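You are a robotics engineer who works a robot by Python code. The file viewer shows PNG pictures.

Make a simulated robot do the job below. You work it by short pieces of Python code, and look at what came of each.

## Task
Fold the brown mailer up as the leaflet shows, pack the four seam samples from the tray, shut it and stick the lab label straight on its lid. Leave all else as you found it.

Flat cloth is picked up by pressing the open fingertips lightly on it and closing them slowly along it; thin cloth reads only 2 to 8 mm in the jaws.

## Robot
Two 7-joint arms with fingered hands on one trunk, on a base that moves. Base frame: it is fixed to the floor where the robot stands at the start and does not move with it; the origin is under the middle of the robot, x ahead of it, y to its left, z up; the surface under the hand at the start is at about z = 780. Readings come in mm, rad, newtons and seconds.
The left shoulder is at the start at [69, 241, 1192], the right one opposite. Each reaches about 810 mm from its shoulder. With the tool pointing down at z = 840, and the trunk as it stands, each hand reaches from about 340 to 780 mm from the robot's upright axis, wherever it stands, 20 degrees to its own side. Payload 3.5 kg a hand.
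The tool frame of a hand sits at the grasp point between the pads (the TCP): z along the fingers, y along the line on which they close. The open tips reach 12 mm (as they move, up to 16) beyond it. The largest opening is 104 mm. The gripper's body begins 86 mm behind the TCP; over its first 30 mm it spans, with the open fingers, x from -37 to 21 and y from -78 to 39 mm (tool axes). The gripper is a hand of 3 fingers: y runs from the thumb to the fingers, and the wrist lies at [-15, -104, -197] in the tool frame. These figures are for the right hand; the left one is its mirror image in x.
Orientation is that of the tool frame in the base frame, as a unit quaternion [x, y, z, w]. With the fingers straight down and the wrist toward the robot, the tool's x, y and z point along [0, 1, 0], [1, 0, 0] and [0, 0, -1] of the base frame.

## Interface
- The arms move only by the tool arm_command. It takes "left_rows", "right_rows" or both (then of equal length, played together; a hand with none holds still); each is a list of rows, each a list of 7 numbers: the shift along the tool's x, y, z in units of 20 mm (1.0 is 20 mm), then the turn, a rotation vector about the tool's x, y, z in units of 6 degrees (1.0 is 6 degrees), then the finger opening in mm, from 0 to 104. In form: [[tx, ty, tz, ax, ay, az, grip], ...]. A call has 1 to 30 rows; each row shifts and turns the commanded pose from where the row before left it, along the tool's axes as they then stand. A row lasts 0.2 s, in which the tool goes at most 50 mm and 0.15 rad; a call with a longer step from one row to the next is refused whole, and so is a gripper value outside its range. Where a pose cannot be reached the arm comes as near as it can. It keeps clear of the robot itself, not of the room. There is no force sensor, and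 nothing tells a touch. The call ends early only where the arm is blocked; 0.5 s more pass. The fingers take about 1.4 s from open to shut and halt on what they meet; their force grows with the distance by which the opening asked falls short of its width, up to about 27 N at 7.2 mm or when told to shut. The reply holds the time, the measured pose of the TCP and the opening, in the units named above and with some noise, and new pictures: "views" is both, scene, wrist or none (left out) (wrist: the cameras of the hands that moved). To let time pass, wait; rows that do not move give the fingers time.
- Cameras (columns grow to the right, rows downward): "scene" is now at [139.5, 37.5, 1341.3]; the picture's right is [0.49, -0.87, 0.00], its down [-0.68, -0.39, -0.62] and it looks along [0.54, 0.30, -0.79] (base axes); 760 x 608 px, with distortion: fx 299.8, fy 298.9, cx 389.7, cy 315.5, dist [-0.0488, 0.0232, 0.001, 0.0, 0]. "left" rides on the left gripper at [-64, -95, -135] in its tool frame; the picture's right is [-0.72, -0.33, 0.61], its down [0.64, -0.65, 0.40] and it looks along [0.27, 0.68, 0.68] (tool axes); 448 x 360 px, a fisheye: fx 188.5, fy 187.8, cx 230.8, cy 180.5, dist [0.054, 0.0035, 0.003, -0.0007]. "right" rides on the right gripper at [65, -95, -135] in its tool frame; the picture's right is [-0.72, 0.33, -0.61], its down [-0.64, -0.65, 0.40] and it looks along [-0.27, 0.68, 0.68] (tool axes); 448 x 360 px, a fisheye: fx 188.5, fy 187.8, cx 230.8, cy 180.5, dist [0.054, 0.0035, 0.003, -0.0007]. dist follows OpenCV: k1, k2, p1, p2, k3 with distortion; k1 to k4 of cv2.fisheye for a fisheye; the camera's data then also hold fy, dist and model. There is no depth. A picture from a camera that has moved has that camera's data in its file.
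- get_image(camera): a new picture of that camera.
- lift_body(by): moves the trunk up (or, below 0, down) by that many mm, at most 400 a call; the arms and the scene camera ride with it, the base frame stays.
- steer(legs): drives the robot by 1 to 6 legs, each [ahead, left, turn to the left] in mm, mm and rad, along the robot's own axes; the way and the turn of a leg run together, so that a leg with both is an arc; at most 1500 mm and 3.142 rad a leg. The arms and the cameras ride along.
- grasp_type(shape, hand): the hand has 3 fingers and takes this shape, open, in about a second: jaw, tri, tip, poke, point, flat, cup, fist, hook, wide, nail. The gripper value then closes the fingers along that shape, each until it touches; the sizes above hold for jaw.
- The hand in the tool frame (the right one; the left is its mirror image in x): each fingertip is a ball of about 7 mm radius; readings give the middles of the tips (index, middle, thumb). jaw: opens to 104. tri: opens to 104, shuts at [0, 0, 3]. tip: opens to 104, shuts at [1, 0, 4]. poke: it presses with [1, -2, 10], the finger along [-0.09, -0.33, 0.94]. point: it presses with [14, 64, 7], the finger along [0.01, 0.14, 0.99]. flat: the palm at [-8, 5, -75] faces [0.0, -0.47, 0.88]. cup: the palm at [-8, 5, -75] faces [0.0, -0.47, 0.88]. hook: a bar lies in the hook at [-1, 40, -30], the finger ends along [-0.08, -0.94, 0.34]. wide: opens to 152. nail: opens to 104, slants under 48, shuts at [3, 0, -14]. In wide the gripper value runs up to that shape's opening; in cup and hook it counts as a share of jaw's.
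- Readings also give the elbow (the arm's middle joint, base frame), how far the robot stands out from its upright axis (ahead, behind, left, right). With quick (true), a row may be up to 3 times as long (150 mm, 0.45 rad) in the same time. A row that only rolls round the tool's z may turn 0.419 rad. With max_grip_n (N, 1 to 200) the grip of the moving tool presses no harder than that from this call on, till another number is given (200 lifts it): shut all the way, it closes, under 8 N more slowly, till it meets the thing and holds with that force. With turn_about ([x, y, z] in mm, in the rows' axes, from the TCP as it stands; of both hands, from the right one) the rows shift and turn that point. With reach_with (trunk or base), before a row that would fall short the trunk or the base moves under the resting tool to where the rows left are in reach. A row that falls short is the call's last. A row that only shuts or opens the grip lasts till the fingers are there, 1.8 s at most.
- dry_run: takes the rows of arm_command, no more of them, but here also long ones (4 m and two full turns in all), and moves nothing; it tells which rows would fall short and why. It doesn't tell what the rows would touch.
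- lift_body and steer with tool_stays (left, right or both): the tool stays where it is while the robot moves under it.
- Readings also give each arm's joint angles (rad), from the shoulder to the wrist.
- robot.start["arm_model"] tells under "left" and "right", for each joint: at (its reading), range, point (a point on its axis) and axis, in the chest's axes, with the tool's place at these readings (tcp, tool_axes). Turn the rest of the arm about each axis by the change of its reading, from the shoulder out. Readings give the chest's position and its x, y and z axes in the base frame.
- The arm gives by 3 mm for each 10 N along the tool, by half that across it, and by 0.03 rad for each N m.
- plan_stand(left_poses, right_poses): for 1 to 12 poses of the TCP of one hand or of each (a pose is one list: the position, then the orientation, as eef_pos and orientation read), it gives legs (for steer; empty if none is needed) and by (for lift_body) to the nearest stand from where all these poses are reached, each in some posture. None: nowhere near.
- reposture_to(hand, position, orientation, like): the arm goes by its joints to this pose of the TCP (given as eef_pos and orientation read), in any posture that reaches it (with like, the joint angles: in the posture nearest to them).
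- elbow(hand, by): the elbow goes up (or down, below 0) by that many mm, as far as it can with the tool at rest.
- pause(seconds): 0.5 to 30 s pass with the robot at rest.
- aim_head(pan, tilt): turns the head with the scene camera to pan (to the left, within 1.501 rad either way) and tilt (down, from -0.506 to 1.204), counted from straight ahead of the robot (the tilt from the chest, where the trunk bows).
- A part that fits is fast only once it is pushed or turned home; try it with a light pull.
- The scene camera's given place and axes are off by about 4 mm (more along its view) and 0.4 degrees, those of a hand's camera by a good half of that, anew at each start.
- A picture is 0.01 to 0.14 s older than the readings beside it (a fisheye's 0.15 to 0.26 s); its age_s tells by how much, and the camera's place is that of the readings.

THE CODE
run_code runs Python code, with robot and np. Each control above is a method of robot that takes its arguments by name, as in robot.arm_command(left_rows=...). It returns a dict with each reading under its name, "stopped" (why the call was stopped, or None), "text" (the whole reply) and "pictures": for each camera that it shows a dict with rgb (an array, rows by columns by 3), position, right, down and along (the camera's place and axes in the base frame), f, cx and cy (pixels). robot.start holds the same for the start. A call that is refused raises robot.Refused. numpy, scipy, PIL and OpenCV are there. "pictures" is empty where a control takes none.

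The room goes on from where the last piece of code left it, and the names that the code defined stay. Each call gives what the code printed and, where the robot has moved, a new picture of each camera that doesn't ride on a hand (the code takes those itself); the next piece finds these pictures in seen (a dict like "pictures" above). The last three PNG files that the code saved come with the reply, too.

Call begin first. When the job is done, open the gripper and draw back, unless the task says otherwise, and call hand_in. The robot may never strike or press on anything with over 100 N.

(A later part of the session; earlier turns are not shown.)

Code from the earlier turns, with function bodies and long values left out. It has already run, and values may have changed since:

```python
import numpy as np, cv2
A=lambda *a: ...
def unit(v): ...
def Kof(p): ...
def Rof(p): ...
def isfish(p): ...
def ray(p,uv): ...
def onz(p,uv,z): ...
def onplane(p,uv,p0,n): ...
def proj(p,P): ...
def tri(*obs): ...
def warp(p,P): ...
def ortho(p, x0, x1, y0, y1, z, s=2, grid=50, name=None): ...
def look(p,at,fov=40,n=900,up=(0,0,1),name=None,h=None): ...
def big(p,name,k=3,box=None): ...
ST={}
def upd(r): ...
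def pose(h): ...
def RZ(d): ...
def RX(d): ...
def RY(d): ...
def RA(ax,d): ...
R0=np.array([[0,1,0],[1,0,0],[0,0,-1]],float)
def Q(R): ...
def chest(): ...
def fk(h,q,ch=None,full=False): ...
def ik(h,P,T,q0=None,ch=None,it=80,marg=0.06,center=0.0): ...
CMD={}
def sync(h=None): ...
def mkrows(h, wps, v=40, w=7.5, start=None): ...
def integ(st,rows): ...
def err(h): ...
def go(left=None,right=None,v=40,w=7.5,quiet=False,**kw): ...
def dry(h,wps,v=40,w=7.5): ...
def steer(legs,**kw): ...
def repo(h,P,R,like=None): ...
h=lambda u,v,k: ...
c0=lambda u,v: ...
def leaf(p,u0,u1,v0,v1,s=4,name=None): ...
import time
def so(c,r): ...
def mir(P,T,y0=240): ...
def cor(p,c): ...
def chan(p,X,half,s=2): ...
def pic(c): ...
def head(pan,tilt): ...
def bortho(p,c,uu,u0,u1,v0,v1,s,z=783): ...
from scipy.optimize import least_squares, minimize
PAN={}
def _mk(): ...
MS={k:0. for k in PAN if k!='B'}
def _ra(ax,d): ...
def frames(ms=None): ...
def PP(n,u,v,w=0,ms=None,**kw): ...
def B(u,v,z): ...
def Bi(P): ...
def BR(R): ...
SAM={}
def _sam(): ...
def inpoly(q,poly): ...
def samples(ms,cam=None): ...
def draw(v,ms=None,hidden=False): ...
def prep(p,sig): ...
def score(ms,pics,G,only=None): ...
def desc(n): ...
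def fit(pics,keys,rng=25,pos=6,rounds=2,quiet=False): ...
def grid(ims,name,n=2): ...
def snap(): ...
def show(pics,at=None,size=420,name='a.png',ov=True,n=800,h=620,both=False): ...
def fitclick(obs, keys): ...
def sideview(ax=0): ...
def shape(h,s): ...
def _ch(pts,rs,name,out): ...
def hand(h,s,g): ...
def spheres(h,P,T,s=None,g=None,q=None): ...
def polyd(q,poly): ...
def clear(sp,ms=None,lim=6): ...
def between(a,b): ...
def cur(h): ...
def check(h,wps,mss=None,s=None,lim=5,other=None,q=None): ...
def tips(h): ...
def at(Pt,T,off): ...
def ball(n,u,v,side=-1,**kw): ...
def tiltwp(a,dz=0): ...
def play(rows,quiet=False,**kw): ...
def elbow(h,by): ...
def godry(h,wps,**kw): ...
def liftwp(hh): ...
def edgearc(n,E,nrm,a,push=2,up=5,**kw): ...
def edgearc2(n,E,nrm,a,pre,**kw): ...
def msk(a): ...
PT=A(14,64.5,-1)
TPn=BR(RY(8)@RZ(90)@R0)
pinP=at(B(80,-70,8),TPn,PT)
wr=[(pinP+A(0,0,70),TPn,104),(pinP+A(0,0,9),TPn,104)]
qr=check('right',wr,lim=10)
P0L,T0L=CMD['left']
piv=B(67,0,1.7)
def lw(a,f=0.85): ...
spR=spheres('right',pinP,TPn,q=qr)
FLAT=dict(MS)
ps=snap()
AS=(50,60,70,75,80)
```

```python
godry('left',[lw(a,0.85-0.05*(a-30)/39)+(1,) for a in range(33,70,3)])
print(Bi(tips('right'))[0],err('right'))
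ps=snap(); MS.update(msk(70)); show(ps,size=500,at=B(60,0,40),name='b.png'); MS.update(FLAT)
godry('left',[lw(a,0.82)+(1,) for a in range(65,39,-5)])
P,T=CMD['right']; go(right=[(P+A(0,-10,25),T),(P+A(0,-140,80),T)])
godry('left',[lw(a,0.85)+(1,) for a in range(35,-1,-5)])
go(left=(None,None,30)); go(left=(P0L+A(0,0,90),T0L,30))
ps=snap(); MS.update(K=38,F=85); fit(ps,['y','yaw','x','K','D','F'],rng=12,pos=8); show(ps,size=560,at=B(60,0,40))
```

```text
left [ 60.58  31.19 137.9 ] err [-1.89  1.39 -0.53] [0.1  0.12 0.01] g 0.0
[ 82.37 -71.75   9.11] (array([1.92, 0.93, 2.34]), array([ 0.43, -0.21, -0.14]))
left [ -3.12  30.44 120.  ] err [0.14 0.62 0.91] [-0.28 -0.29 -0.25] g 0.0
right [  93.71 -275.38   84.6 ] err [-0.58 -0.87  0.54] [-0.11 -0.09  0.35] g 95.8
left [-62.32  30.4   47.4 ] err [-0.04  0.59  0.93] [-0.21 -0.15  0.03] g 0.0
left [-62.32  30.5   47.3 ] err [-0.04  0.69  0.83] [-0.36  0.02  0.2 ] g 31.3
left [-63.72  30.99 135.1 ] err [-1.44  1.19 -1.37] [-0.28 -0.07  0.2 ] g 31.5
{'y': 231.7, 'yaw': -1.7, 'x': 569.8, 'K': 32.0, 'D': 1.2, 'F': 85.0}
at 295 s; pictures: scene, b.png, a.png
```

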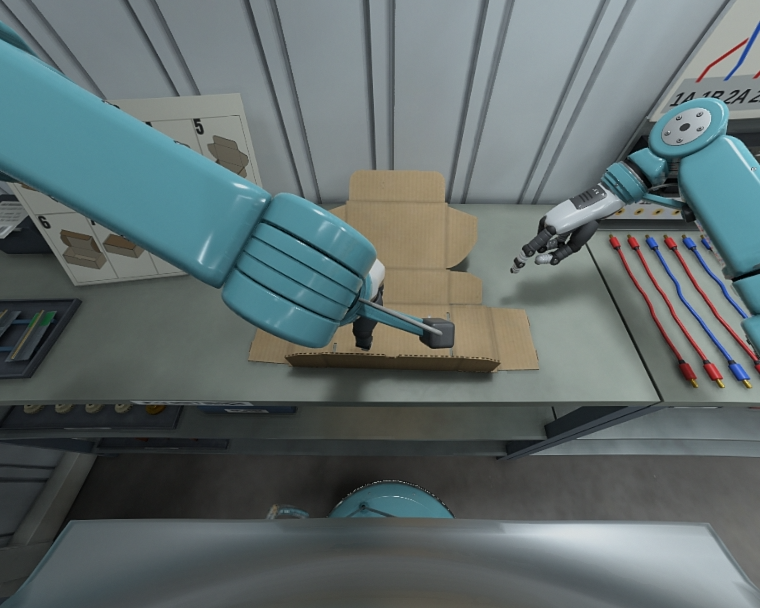

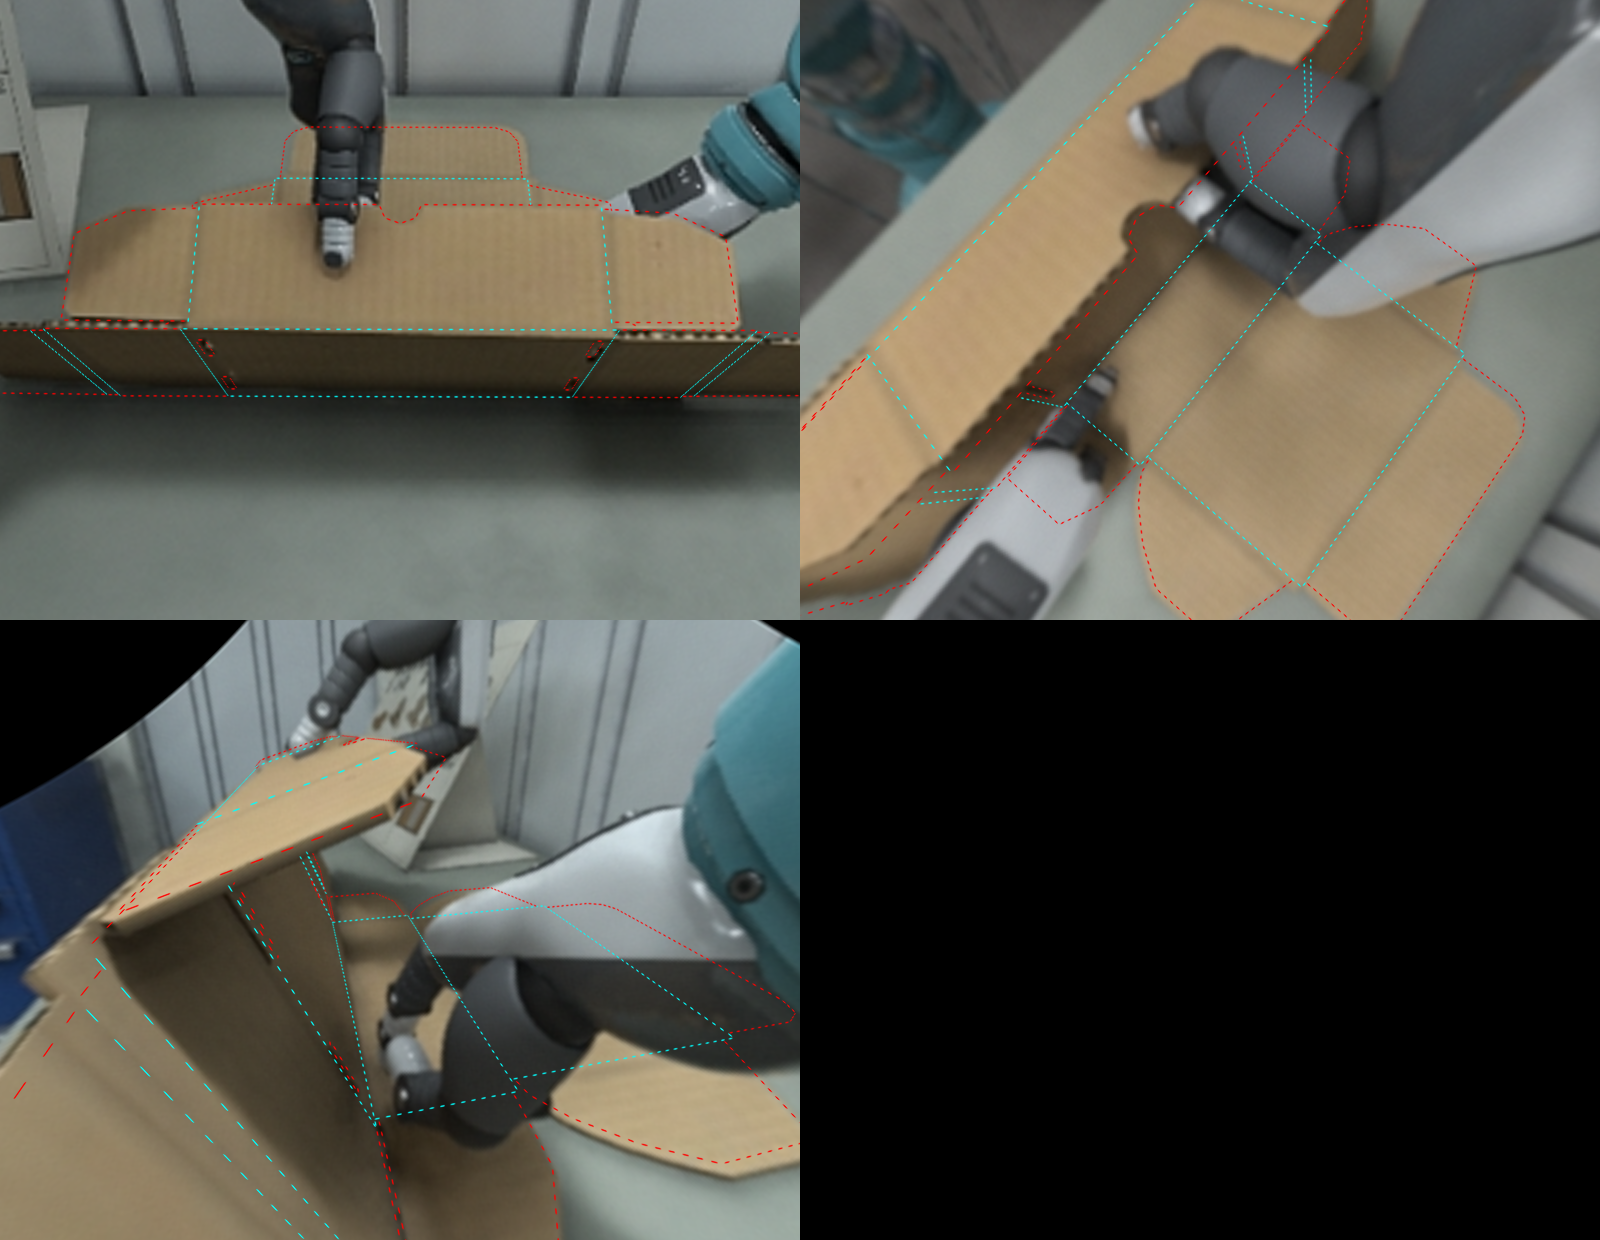

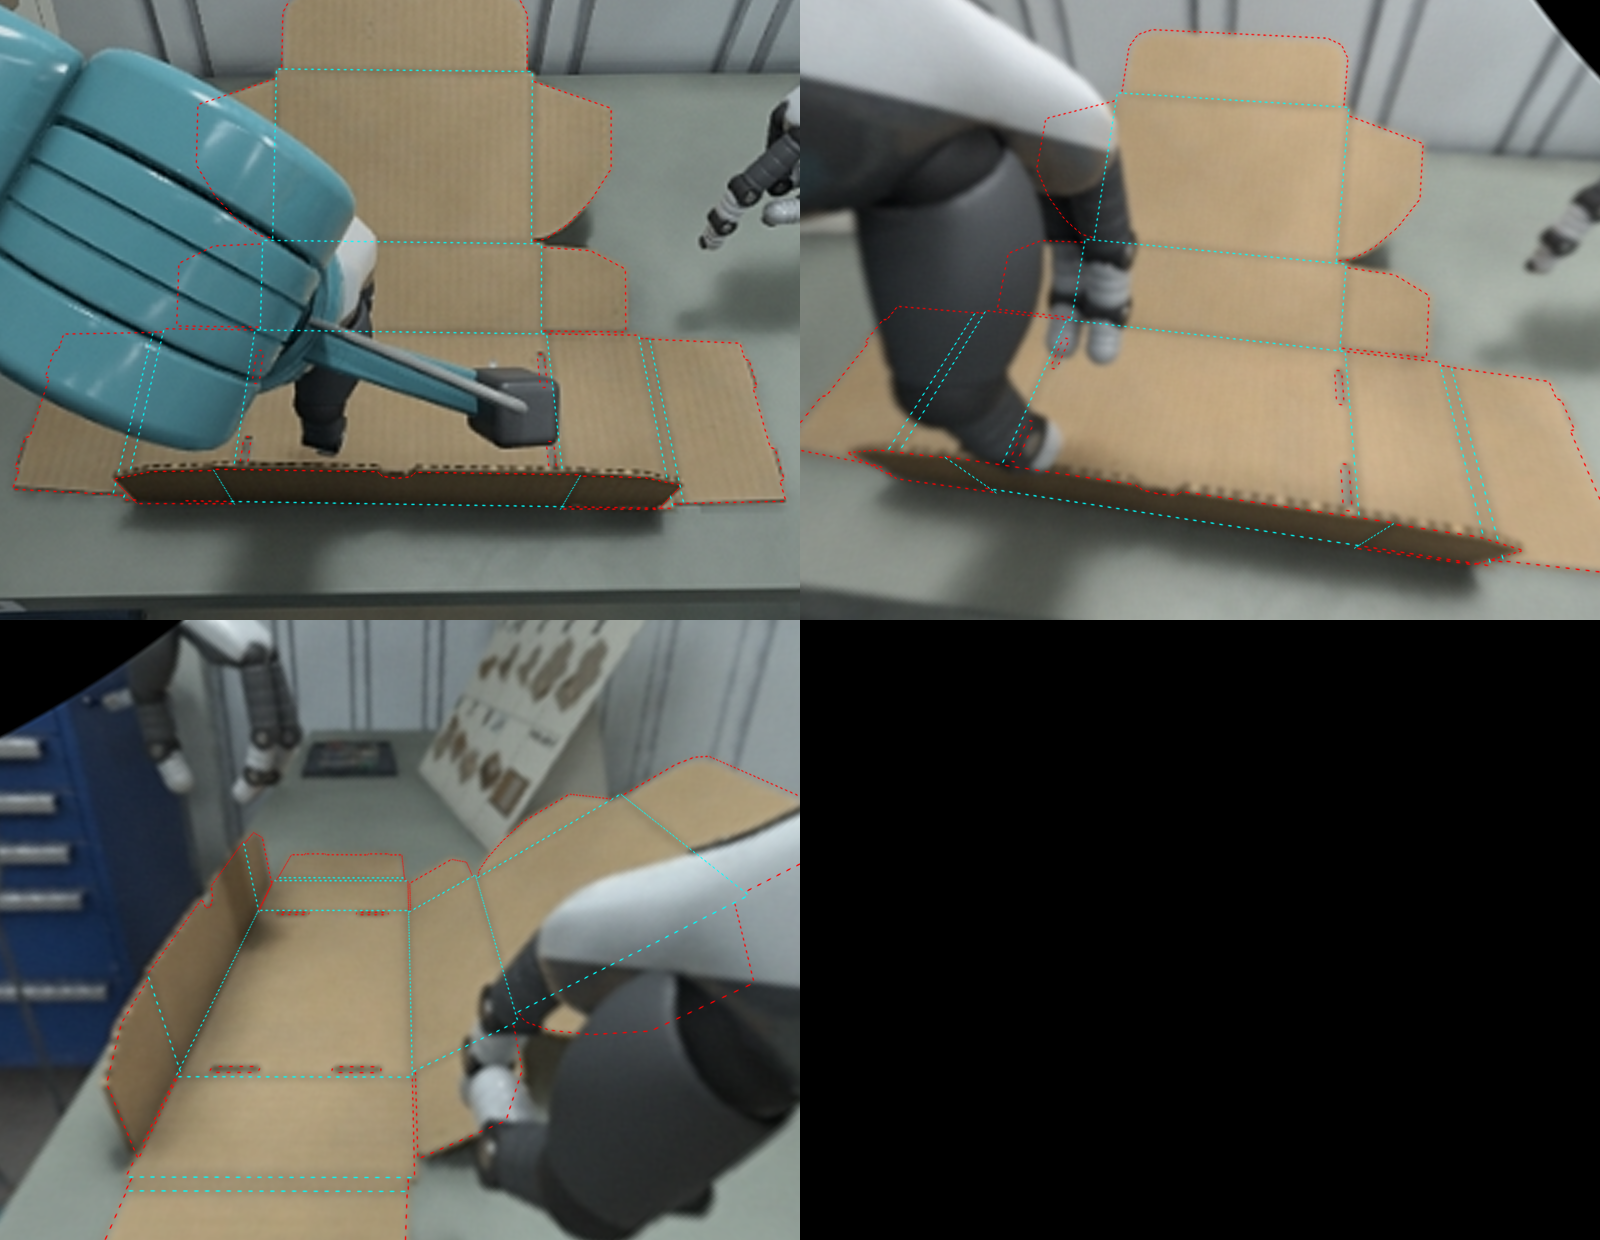

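```python
IT=A(11,93,-20)
TH=BR(RZ(-65)@R0)
wl=[(B(-15,55,110),TH,0),(B(-15,55,18),TH,0)]
ql=check('left',wl); spL=spheres('left',B(-15,55,12),TH,g=0,q=ql)
for a in (90,100,105,110): print(a,clear(spL,{**MS,'K':a},10))
def kw_(a,uf,v=-80,yaw=82,pit=34,roll=0,gap=0):
    T=BR(RY(-roll)@RZ(yaw)@RY(-pit)@R0)
    return (at(PP('D',uf,v,-8.8-gap,K=a),T,IT),T,104)
w0=kw_(32,182,gap=10); wr=[(w0[0]+BR(np.eye(3))@A(0,-130,40),w0[1],104),(w0[0]+BR(np.eye(3))@A(0,-100,0),w0[1],104),w0]
AS=(32,45,60,75,90,105,120,135)
wr2=[kw_(a,max(160,182-(a-32)*0.6)) for a in AS]
check('right',wr+wr2,[{}]*3+[{'K':a} for a in AS],s='flat',lim=8,other=spL)
print(dry('right',wr+wr2))
```

```text
0  {} (238.6, 'middle', 'index')
1  {'ttip-B': 4.5, 'itip-B': 3.5, 'mtip-B': 4.5} (233.7, 'middle', 'itip')
90 {'ttip-B': -1.5, 'itip-B': -2.5, 'mtip-B': -1.5, 'ttip-table': 1.7, 'itip-table': 0.7, 'mtip-table': 1.7}
100 {'ttip-B': -1.5, 'itip-B': -2.5, 'mtip-B': -1.5, 'ttip-table': 1.7, 'itip-table': 0.7, 'mtip-table': 1.7}
105 {'ttip-B': -1.5, 'itip-B': -2.5, 'mtip-B': -1.5, 'ttip-table': 1.7, 'itip-table': 0.7, 'mtip-table': 1.7}
110 {'ttip-B': -1.5, 'itip-B': -2.5, 'mtip-B': -1.5, 'wrist-D': 3.3, 'palm-D': 8.0, 'wrist-T': 7.8, 'wrist-WL': -3.7, 'ttip-table': 1.7, 'itip-table': 0.7, 'mtip-table': 1.7}
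0 IK!4/1 {} (278.5, 'itip', 'middle')
1 IK!10/1 {} (252.3, 'itip', 'middle')
2 IK!5/2 {'itip-D': 6.9, 'index-D': 5.9, 'ttip-KR': 2.8, 'thumb-KR': 7.2, 'itip-WR': 7.1, 'palm-WR': 8.0, 'thumb-WR': 7.0, 'ttip-WR': -3.5, 'middle-WR': 4.2, 'index-WR': -3.8} (179.6, 'ttip', 'middle')
3 IK!9/3 {'mtip-D': 4.8, 'middle-D': 3.3, 'itip-D': -3.1, 'index-D': -3.1, 'itip-WR': -2.6, 'mtip-WR': 5.9, 'palm-WR': 7.9, 'ttip-WR': 3.9, 'middle-WR': -5.4, 'index-WR': -9.9} (176.4, 'ttip', 'middle')
4 IK!20/6 {'middle-D': 7.5, 'itip-D': -3.2, 'index-D': -3.2, 'middle-WR': -1.6, 'itip-WR': -2.7, 'index-WR': -9.8} (163.9, 'itip', 'middle')
5 IK!32/10 {'itip-D': -3.0, 'index-D': -3.0, 'middle-WR': 3.8, 'itip-WR': -2.5, 'index-WR': -10.2} (145.5, 'itip', 'middle')
6 IK!43/14 {'itip-D': -2.7, 'index-D': -2.7, 'itip-WR': -2.2, 'index-WR': -9.8} (129.6, 'itip', 'middle')
7 IK!54/17 {'itip-D': -2.2, 'index-D': -2.2, 'itip-WR': -1.8, 'index-WR': -7.9} (116.2, 'itip', 'middle')
8 IK!63/20 {'itip-D': -1.6, 'index-D': -1.6, 'palm-WR': 7.8, 'itip-WR': -1.2, 'index-WR': -5.5} (105.5, 'itip', 'middle')
9 IK!71/22 {'itip-D': -0.8, 'index-D': -0.8, 'itip-WR': -0.5, 'index-WR': -2.3, 'forearm-table': -10.2} (96.0, 'itip', 'index')
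10 IK!76/23 {'itip-D': -0.1, 'index-D': -0.1, 'itip-WR': 0.3, 'index-WR': -0.2, 'forearm-table': -35.6} (91.6, 'mtip', 'index')
right hand would fall short: row 5, 7 (row 5: the arm is stretched; short by 8.0 mm and 0.052 rad; another posture of the arm reaches the last pose; with reach_with the robot looks for a place from which the rows are in reach)
right fingertips at the last pose, as now bent (base frame): [[570.0, 137.0, 820.0], [578.0, 45.0, 829.0], [558.0, 98.0, 825.0]]
at 295 s; pictures: scene
```

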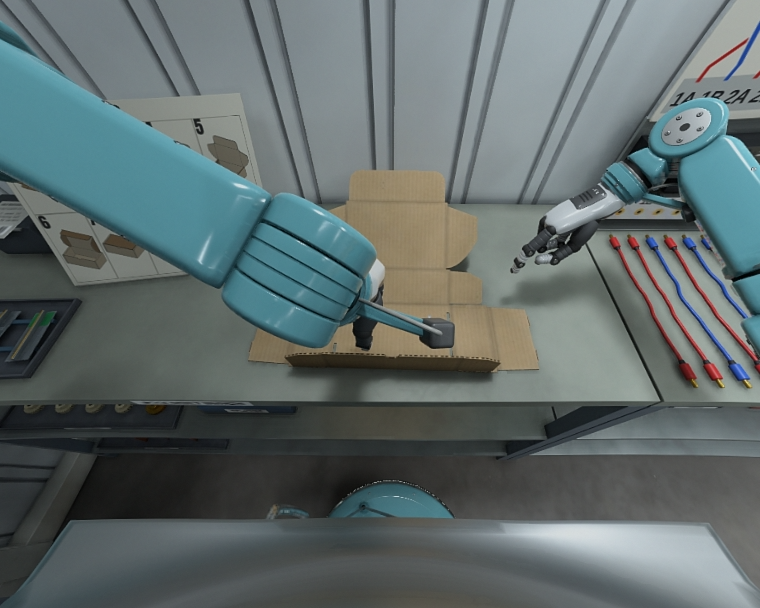

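```python
def standch(dx=0,dy=0,dth=0,dz=0):
    c,C=chest(); o=A(ST['robot x, y, heading'][0],ST['robot x, y, heading'][1],0); R=RZ(dth)
    return (o+A(dx,dy,dz)+R@(c-o),R@C)
def ikseq(h,wps,ch,q=None):
    q=A(ST[h+'_joint angles'] if q is None else q); E=[];Qs=[]
    for w in wps:
        q,e1,e2=ik(h,A(w[0]),w[1],q,ch); E.append(e1+e2); Qs.append(q)
    return max(E),np.array(Qs)
def plan2(yaw):
    w0=kw_(32,182,gap=14,yaw=yaw,v=-88); wr=[(w0[0]+BR(np.eye(3))@A(-10,-90,30),w0[1],104),(w0[0]+BR(np.eye(3))@A(-10,-80,0),w0[1],104),w0]
    return wr,[kw_(a,max(160,182-(a-32)*0.6),v=-88,yaw=yaw,pit=np.interp(a,[32,60,135],[34,30,15]),gap=3,roll=np.interp(a,[90,135],[0,25])) for a in AS]
for yaw in(70,80):
  wr,wr2=plan2(yaw)
  for dy,dth in[(0,0),(-100,0),(-170,0),(-100,12),(-170,12)]:
    e,Qs=ikseq('right',wr+wr2,standch(0,dy,dth)); e2,Q2=ikseq('left',wl,standch(0,dy,dth))
    print(yaw,dy,dth,round(e,1),Qs[:,3].min().round(2),Qs[:,5].min().round(2),round(e2,1),Q2[-1])
```

```text
70 0 0 0.1 0.98 -1.26 0.0 [ 1.87  0.62 -2.13  2.1   0.95 -0.52  0.65]
70 -100 0 0.1 1.17 -1.06 0.0 [ 1.95  0.93 -2.25  2.15  1.25 -0.42  0.15]
70 -170 0 0.1 1.15 -0.95 0.1 [ 1.96  1.16 -2.24  2.11  1.62 -0.48 -0.38]
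70 -100 12 0.1 1.42 -0.95 0.0 [ 1.92  0.59 -2.18  1.94  1.55 -0.39 -0.09]
70 -170 12 0.1 1.44 -0.84 0.0 [ 1.88  0.8  -2.13  1.91  1.81 -0.48 -0.51]
80 0 0 0.2 0.42 -1.52 0.0 [ 1.87  0.62 -2.13  2.1   0.95 -0.52  0.65]
80 -100 0 0.1 0.82 -1.3 0.0 [ 1.95  0.93 -2.25  2.15  1.25 -0.42  0.15]
80 -170 0 0.1 0.8 -1.18 0.1 [ 1.96  1.16 -2.24  2.11  1.62 -0.48 -0.38]
80 -100 12 0.1 1.16 -1.2 0.0 [ 1.92  0.59 -2.18  1.94  1.55 -0.39 -0.09]
80 -170 12 0.1 1.19 -1.09 0.0 [ 1.88  0.8  -2.13  1.91  1.81 -0.48 -0.51]
at 295 s; pictures: none, as the robot has not moved
```

```python
go(right=(CMD['right'][0]+A(-30,40,30),None))
steer([[0,-100,0]]); head(0.2,0.95)
godry('left',wl); go(left=(B(-15,55,11),TH,0,2))
shape('right','flat')
wr,wr2=plan2(78)
check('right',wr+wr2,[{}]*3+[{'K':a} for a in AS],lim=6)
print(dry('right',wr+wr2).split('\n')[0])
```

```text
right [  72.06 -230.04  114.3 ] err [ 0.62 -0.37  0.24] [-0.46 -0.2   0.26] g 95.8
steer None [133.3, 137.6, 0.002]
left [-14.6   52.25  17.6 ] err [ 0.31 -2.76 -0.4 ] [0.11 0.02 0.07] g 0.1
left [-14.39  51.75  13.6 ] err [ 0.51 -3.26  2.6 ] [-0.22 -0.05 -0.07] g 0.1
right flat 95.8 [[11.7, 94.7, -24.2], [-10.6, 102.6, -15.6], [40.1, 56.0, -47.6]]
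0  {} (244.2, 'itip', 'middle')
1  {} (235.1, 'itip', 'middle')
2  {'ttip-KR': 0.5, 'thumb-KR': 5.7, 'ttip-WR': 0.9, 'index-WR': -0.2} (180.2, 'ttip', 'middle')
3  {'itip-D': 0.9, 'index-D': 0.9, 'ttip-KR': 5.6, 'ttip-WR': 5.2, 'middle-WR': -3.9, 'itip-WR': -0.5, 'index-WR': -10.1} (176.5, 'ttip', 'middle')
4  {'itip-D': 0.4, 'index-D': 0.4, 'middle-WR': -2.0, 'itip-WR': -1.0, 'index-WR': -9.8} (166.5, 'ttip', 'middle')
5  {'itip-D': 0.2, 'index-D': 0.2, 'middle-WR': 1.9, 'itip-WR': -1.2, 'index-WR': -10.0} (150.2, 'itip', 'middle')
6  {'itip-D': 0.4, 'index-D': 0.4, 'itip-WR': -0.9, 'index-WR': -10.0} (134.7, 'itip', 'middle')
7  {'itip-D': 1.2, 'index-D': 1.2, 'itip-WR': 0.1, 'index-WR': -8.8} (121.6, 'itip', 'middle')
8  {'itip-D': 1.7, 'index-D': 1.7, 'palm-WR': 4.6, 'itip-WR': 0.8, 'index-WR': -6.3} (110.8, 'itip', 'middle')
9  {'itip-D': 2.3, 'index-D': 2.4, 'palm-WR': 3.8, 'itip-WR': 1.7, 'index-WR': -2.2} (101.4, 'itip', 'index')
10  {'itip-D': 2.9, 'index-D': 3.3, 'itip-WR': 2.8, 'index-WR': 2.4} (96.5, 'mtip', 'index')
every row is in reach
at 303 s; pictures: scene
```

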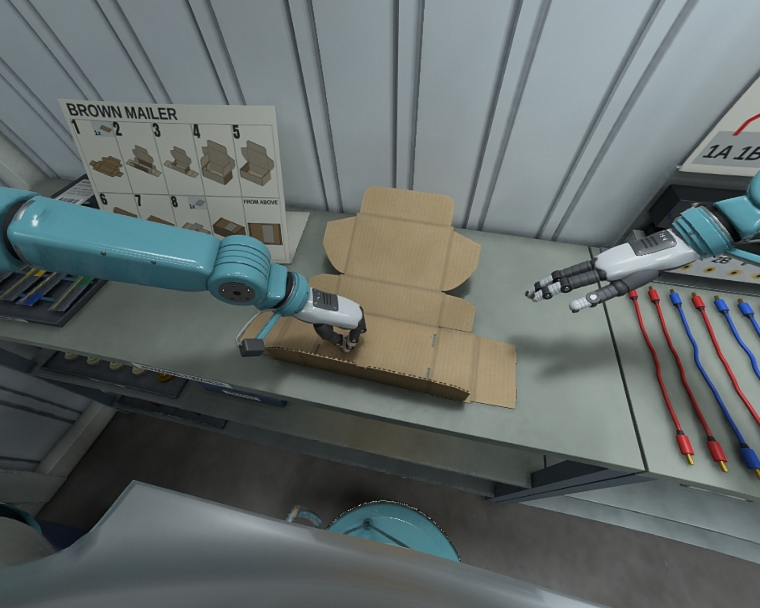

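```python
w0=kw_(32,192,gap=17,yaw=78,v=-118,pit=32)
wr=[(w0[0]+BR(np.eye(3))@A(-10,-70,30),w0[1],104),(w0[0]+BR(np.eye(3))@A(-10,-60,0),w0[1],104),w0]
wr2=[kw_(a,uf,gap=g,yaw=78,v=v,pit=p) for a,uf,g,v,p in[(38,190,6,-118,32),(46,188,5,-114,32),(54,184,5,-106,31),(62,178,4,-96,30)]]
check('right',wr+wr2,[{}]*3+[{'K':a,'WR':8} for a in(38,46,54,62)],lim=12)
godry('right',wr,v=25); godry('right',[w+(2,) for w in wr2])
ps=snap(); MS.update(K=62,WR=8); fit(ps,['K','D','WR','y','x','yaw'],rng=12,pos=3); show(ps,size=500,at=B(70,-20,60))
```

```text
0  {} (258.4, 'itip', 'middle')
1  {} (249.2, 'itip', 'middle')
2  {'index-WR': 7.4} (210.3, 'ttip', 'middle')
3  {'middle-WR': 10.9, 'itip-WR': 6.6, 'index-WR': 2.6} (203.3, 'ttip', 'middle')
4  {'middle-WR': 11.7, 'itip-WR': 5.0, 'index-WR': 0.5} (192.9, 'itip', 'middle')
5  {'itip-D': 7.7, 'itip-WR': 3.8, 'index-WR': -2.0} (177.7, 'itip', 'middle')
6  {'itip-D': 3.5, 'index-D': 6.8, 'middle-WR': 10.7, 'itip-WR': 1.4, 'index-WR': -5.8} (159.4, 'itip', 'middle')
right [ 183.46 -185.91  -17.7 ] err [0.44 1.14 1.19] [0.06 0.1  0.04] g 0.0
right [ 126.66 -167.14   31.2 ] err [0.83 0.12 0.67] [-0.   -0.07 -0.18] g 95.8
{'K': 63.2, 'D': 1.8, 'WR': 13.8, 'y': 230.1, 'x': 571.1, 'yaw': -1.7}
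at 309 s; pictures: scene, a.png
```

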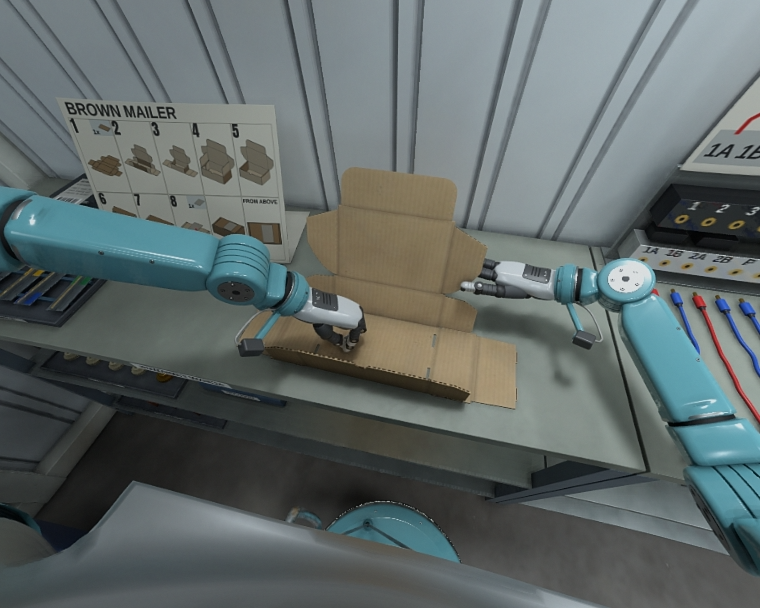

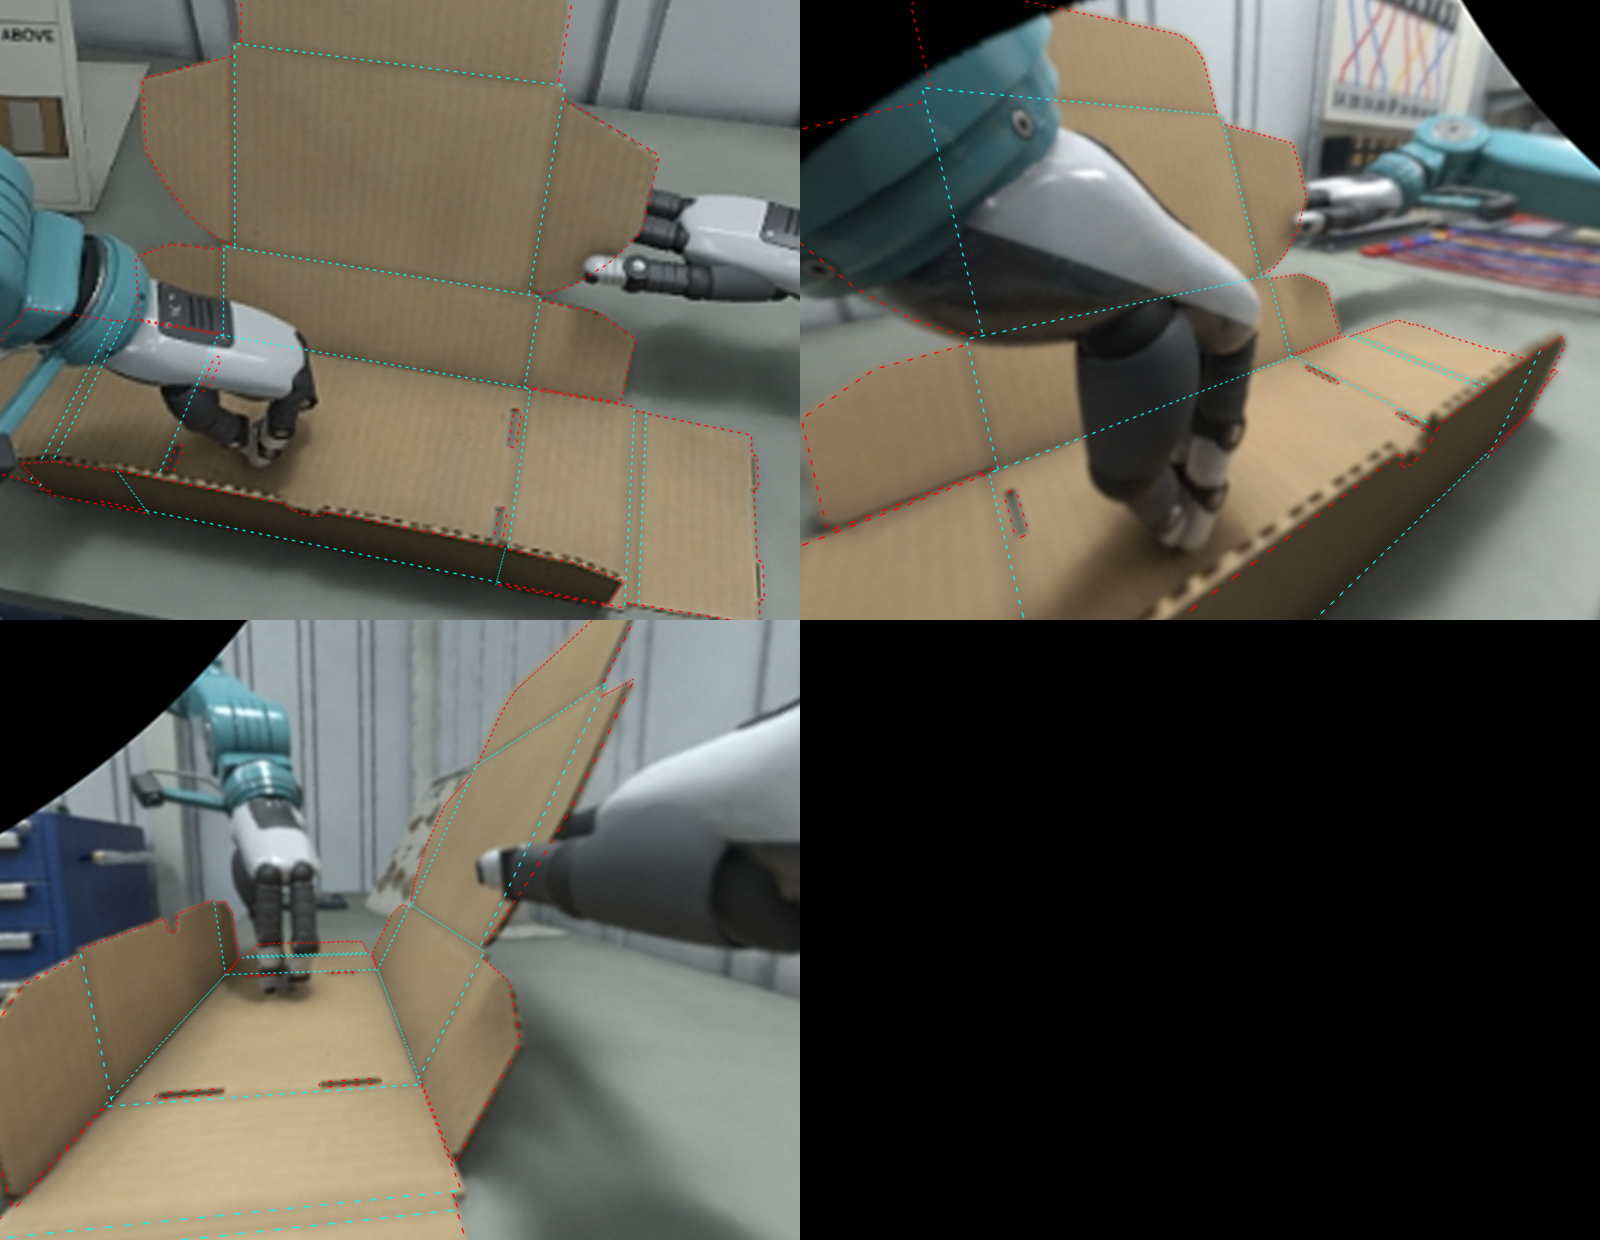

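```python
def kp(a): return kw_(a,np.interp(a,[62,90],[178,160]),v=np.interp(a,[62,80],[-96,-86]),yaw=np.interp(a,[62,100],[78,84]),pit=np.interp(a,[60,135],[30,15]),gap=3,roll=np.interp(a,[90,135],[0,25]))
godry('right',[kp(a)+(1,) for a in range(66,103,4)])
godry('right',[kp(a)+(1,) for a in range(96,65,-6)])
TH2=BR(RZ(-15)@R0)
wl=[(B(-15,55,100),TH,0),(B(-10,190,110),TH2,80),(B(0,218,60),TH2,80),(B(0,218,18),TH2,80)]
ql=check('left',wl,[{'K':68}]*4); spL=spheres('left',B(0,218,12),TH2,g=80,q=ql)
for a in (110,120,130,140): print(a,clear(spL,{**MS,'K':a},25))
print(dry('left',wl))
```

```text
right [  65.65 -165.69   44.3 ] err [-1.49  0.18  1.16] [ 0.41  0.29 -0.07] g 0.0
right [ 118.51 -167.05   34.8 ] err [ 1.01 -0.68  0.34] [-0.24  0.08 -0.1 ] g 0.0
0  {} (156.8, 'middle', 'itip')
1  {} (265.9, 'index', 'itip')
2  {} (288.3, 'index', 'itip')
3  {'itip-IL': 4.1, 'mtip-IL': 3.9} (291.3, 'index', 'itip')
110 {'index-KL': 23.2, 'itip-SL': 16.0, 'index-SL': 22.2, 'mtip-PL': 24.4, 'itip-PL': 8.9, 'index-PL': 17.1, 'itip-IL': -1.9, 'mtip-IL': -2.1, 'thumb-IL': 17.8, 'ttip-IL': -0.9, 'middle-IL': 14.9, 'index-IL': 11.9, 'itip-table': 1.3, 'mtip-table': 1.1, 'thumb-table': 21.0, 'ttip-table': 2.3, 'middle-table': 18.1, 'index-table': 15.1}
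120 {'itip-KL': 24.7, 'index-KL': 22.4, 'itip-SL': 16.0, 'index-SL': 22.2, 'mtip-PL': 24.4, 'itip-PL': 8.9, 'index-PL': 17.1, 'itip-IL': -1.9, 'mtip-IL': -2.1, 'thumb-IL': 17.8, 'ttip-IL': -0.9, 'middle-IL': 14.9, 'index-IL': 11.9, 'itip-table': 1.3, 'mtip-table': 1.1, 'thumb-table': 21.0, 'ttip-table': 2.3, 'middle-table': 18.1, 'index-table': 15.1}
130 {'itip-KL': 23.8, 'index-KL': 23.2, 'itip-SL': 16.0, 'index-SL': 22.2, 'mtip-PL': 24.4, 'itip-PL': 8.9, 'index-PL': 17.1, 'itip-IL': -1.9, 'mtip-IL': -2.1, 'thumb-IL': 17.8, 'ttip-IL': -0.9, 'middle-IL': 14.9, 'index-IL': 11.9, 'itip-table': 1.3, 'mtip-table': 1.1, 'thumb-table': 21.0, 'ttip-table': 2.3, 'middle-table': 18.1, 'index-table': 15.1}
140 {'itip-KL': 23.7, 'index-KL': 23.7, 'itip-SL': 16.0, 'index-SL': 22.2, 'mtip-PL': 24.4, 'itip-PL': 8.9, 'index-PL': 17.1, 'itip-IL': -1.9, 'mtip-IL': -2.1, 'thumb-IL': 17.8, 'ttip-IL': -0.9, 'middle-IL': 14.9, 'index-IL': 11.9, 'itip-table': 1.3, 'mtip-table': 1.1, 'thumb-table': 21.0, 'ttip-table': 2.3, 'middle-table': 18.1, 'index-table': 15.1}
every row is in reach
left fingertips at the last pose, as now bent (base frame): [[577.0, 441.0, 794.0], [583.0, 457.0, 794.0], [578.0, 449.0, 796.0]]
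at 313 s; pictures: scene
```

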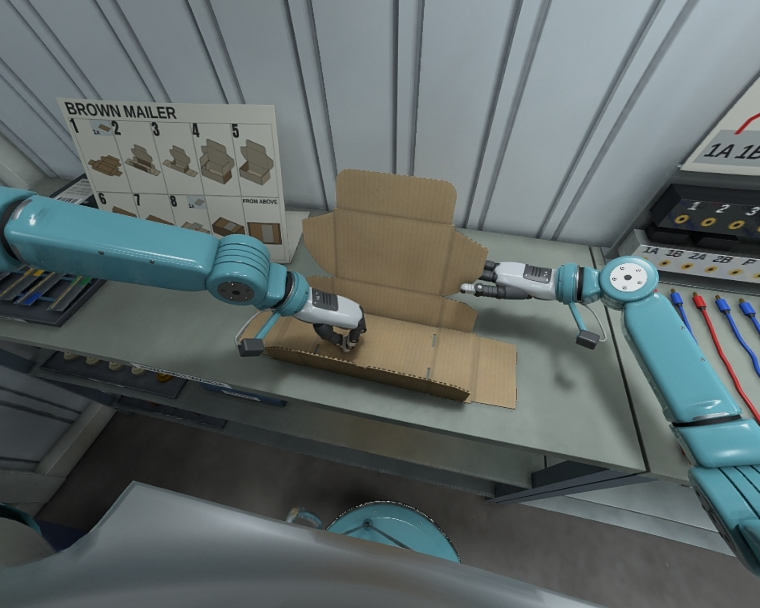

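```python
godry('right',[kp(a)+(1,) for a in (60,54)])
go(left=wl[:3]); go(left=(None,None,80)); go(left=[wl[3],(B(0,218,10),TH2,80,3)]); print(Bi(tips('left')))
ps=snap(); MS.update(K=60); fit(ps,['K','D','WR','y','x','yaw'],rng=8,pos=3)
godry('right',[kp(a)+(1,) for a in range(58,131,4)])
ps=snap(); MS.update(K=128); fit(ps,['K','D','WR','y','x','yaw'],rng=10,pos=4); show(ps,size=500,at=B(0,-20,60))
```

```text
right [ 137.84 -167.68   23.1 ] err [ 0.83 -0.42  1.28] [0.04 0.28 0.19] g 96.1
left [ -0.67 217.33  59.8 ] err [-0.69 -0.65 -0.2 ] [ 0. -0.  0.] g 80.5
left [ -0.47 217.14  60.  ] err [-0.49 -0.85 -0.  ] [ 0.07 -0.09  0.  ] g 80.5
left [  1.94 217.01  13.9 ] err [ 1.91 -1.05  3.9 ] [ 0.07 -0.66  0.  ] g 79.8
[[ 44.91 199.1    9.87]
 [ 48.98 215.5   11.64]
 [-45.53 229.84  10.77]]
{'K': 57.2, 'D': 1.4, 'WR': 5.4, 'y': 231.2, 'x': 569.1, 'yaw': -2.3}
right [  34.8  -170.31   42.3 ] err [0.22 0.26 2.66] [ 0.37  0.31 -0.21] g 95.9
{'K': 116.6, 'D': 2.8, 'WR': 13.7, 'y': 232.6, 'x': 564.9, 'yaw': -3.4}
at 324 s; pictures: scene, a.png
```

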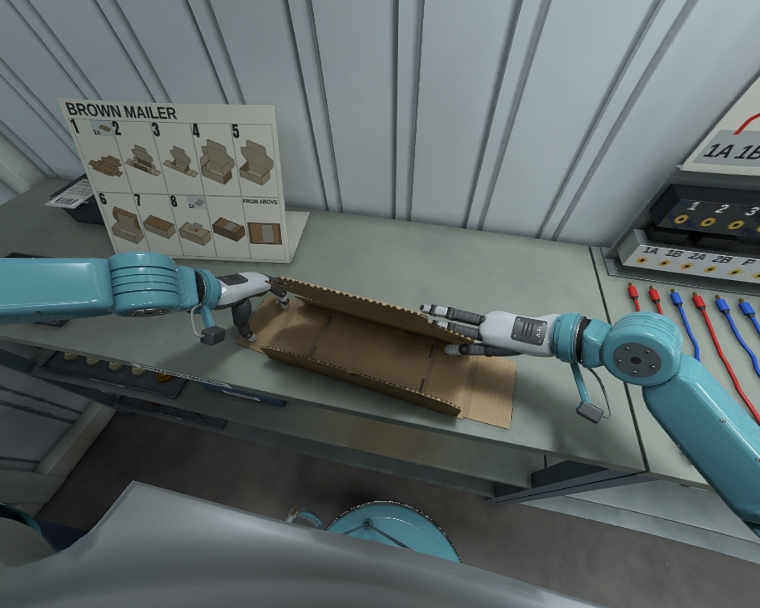

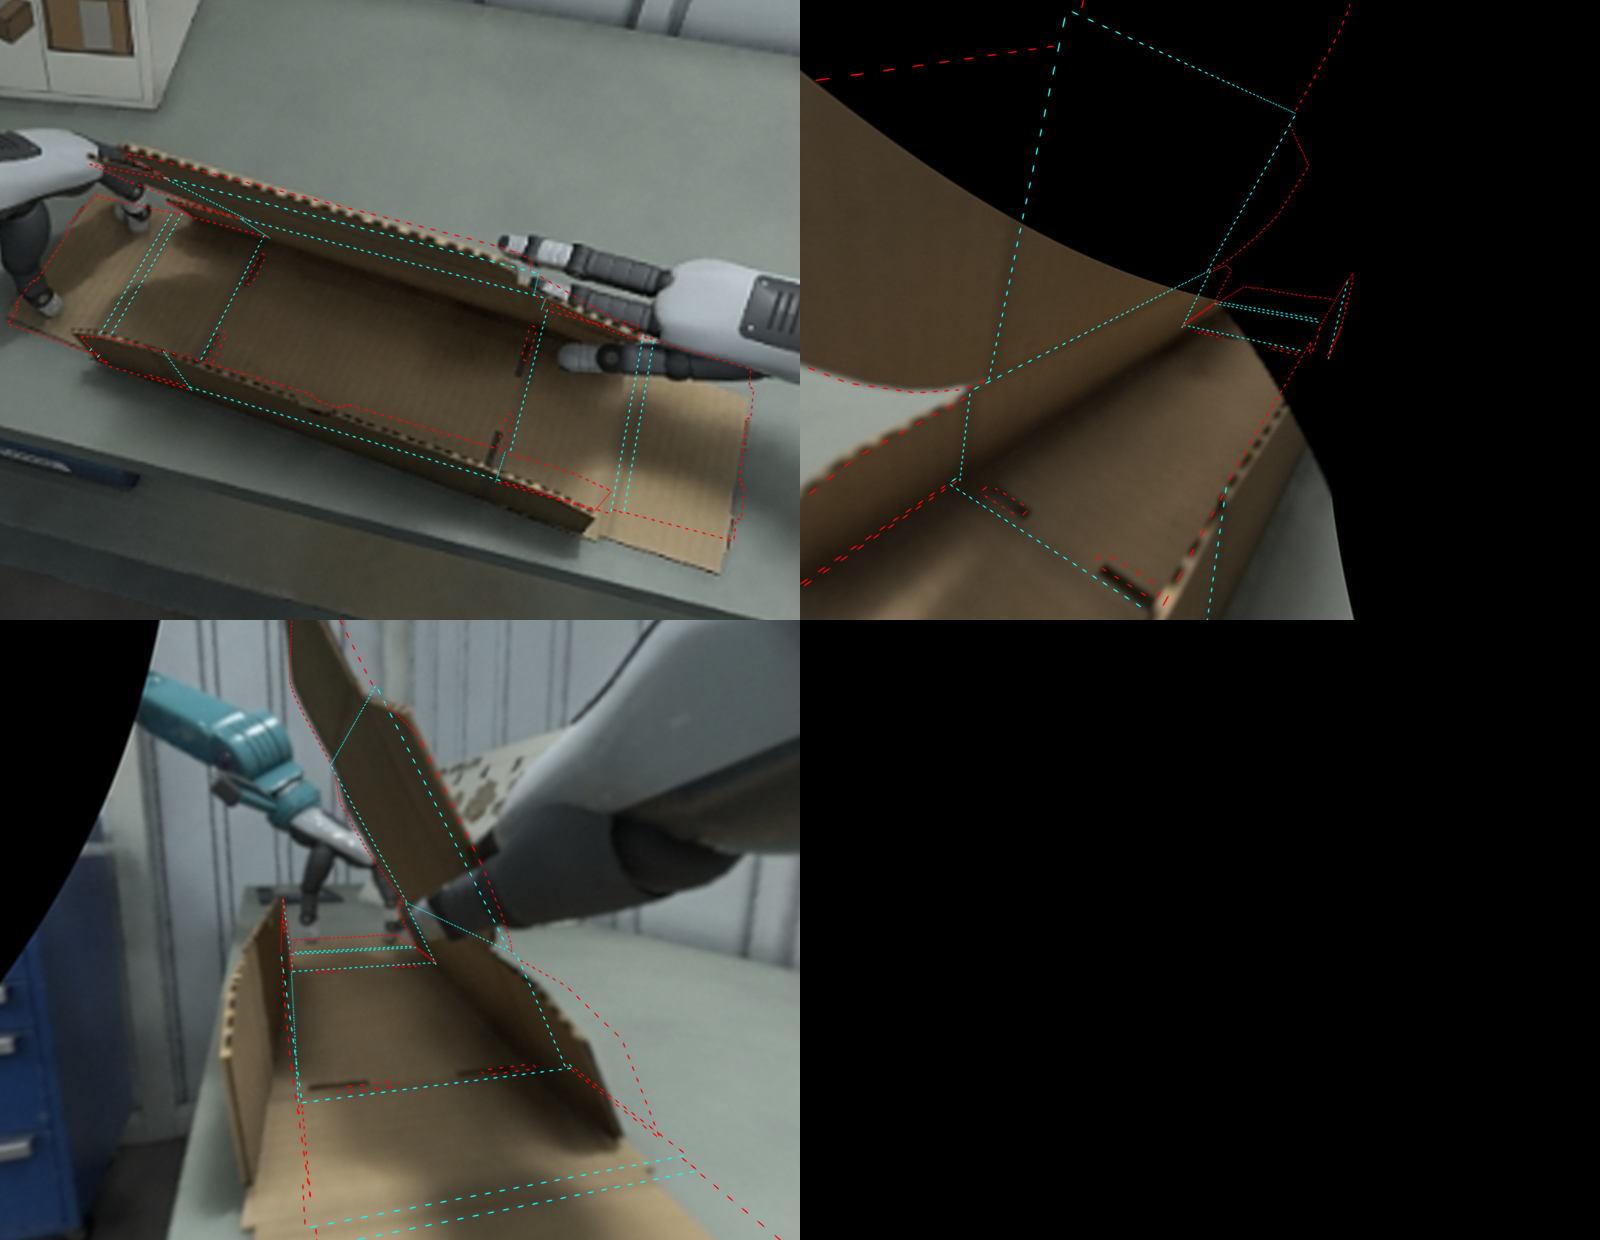

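```python
lib7=r'''
def icp(pics,keys,rads=(8,6,4,3,2,2),quiet=False):
    ms=dict(MS); G=[prep(p,1.0) for p in pics]
    for rad in rads:
        D=[]
        for p,g in zip(pics,G):
            P,T,C,N,vis=samples(ms,p['position']); a=proj(p,P); d=proj(p,P+T)-a; ln=np.linalg.norm(d,axis=1)+1e-9; d/=ln[:,None]; n=np.c_[-d[:,1],d[:,0]]
            sc=np.clip(p['f']/np.linalg.norm(P-p['position'],axis=1),0.3,2)
            t=np.linspace(-1,1,25)[None]*np.maximum(rad*sc,1.5)[:,None]; X=a[:,None]+n[:,None]*t[...,None]
            v=cv2.remap(g,X[...,0].astype(np.float32),X[...,1].astype(np.float32),cv2.INTER_LINEAR)
            gn=np.linalg.norm(v[...,:2]*n[:,None,:1]+v[...,2:]*n[:,None,1:],axis=-1); gt=np.linalg.norm(v[...,:2]*d[:,None,:1]+v[...,2:]*d[:,None,1:],axis=-1)
            e=np.maximum(gn-1.5*gt,0); mx=e.max(1); w=np.maximum(e-0.45*mx[:,None],0); to=(w*t).sum(1)/(w.sum(1)+1e-9)
            ok=vis&(mx>0.02)&(e.argmax(1)>0)&(e.argmax(1)<24)
            D.append((ok,a+n*to[:,None],n,np.sqrt(mx/(mx+0.08)*np.minimum(ln,1)),sc))
        x0=A([ms[k] for k in keys])
        def res(x):
            m={**ms,**dict(zip(keys,x))}; Fr=frames(m); o=[]
            for p,(ok,tg,n,w,sc) in zip(pics,D):
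                P=np.vstack([(SAM[k][0]+A(0,0,1.0*np.sign((p['position']-(F0[k][0]@PAN[k]['poly'][0]+F0[k][1]))@F0[k][0][:,2])))@Fr[k][0].T+Fr[k][1] for k in SAM])
                o.append(((proj(p,P[ok])-tg[ok])*n[ok]).sum(1)*w[ok]/np.sqrt(sc[ok]))
            return np.concatenate(o+[(x-x0)*0.15])
        F0=frames(ms)
        r=least_squares(res,x0,loss='cauchy',f_scale=max(0.5,rad/4),max_nfev=8,diff_step=None,x_scale=1.0); ms.update(dict(zip(keys,map(float,r.x))))
    MS.update(ms)
    if not quiet: print({k:round(MS[k],1) for k in keys})
XY=['x','y','yaw']
'''
open('lib7.py','w').write(lib7); exec(lib7)
MS.update(yaw=-5.5,x=557); t0=time.time(); icp(ps,XY+['K','D','WR','F']); print(time.time()-t0); show(ps,size=500,at=B(0,-20,60))
```

```text
{'x': 556.2, 'y': 235.3, 'yaw': -6.4, 'K': 114.1, 'D': 4.2, 'WR': 9.7, 'F': 84.4}
1.885305404663086
at 324 s; pictures: a.png
```

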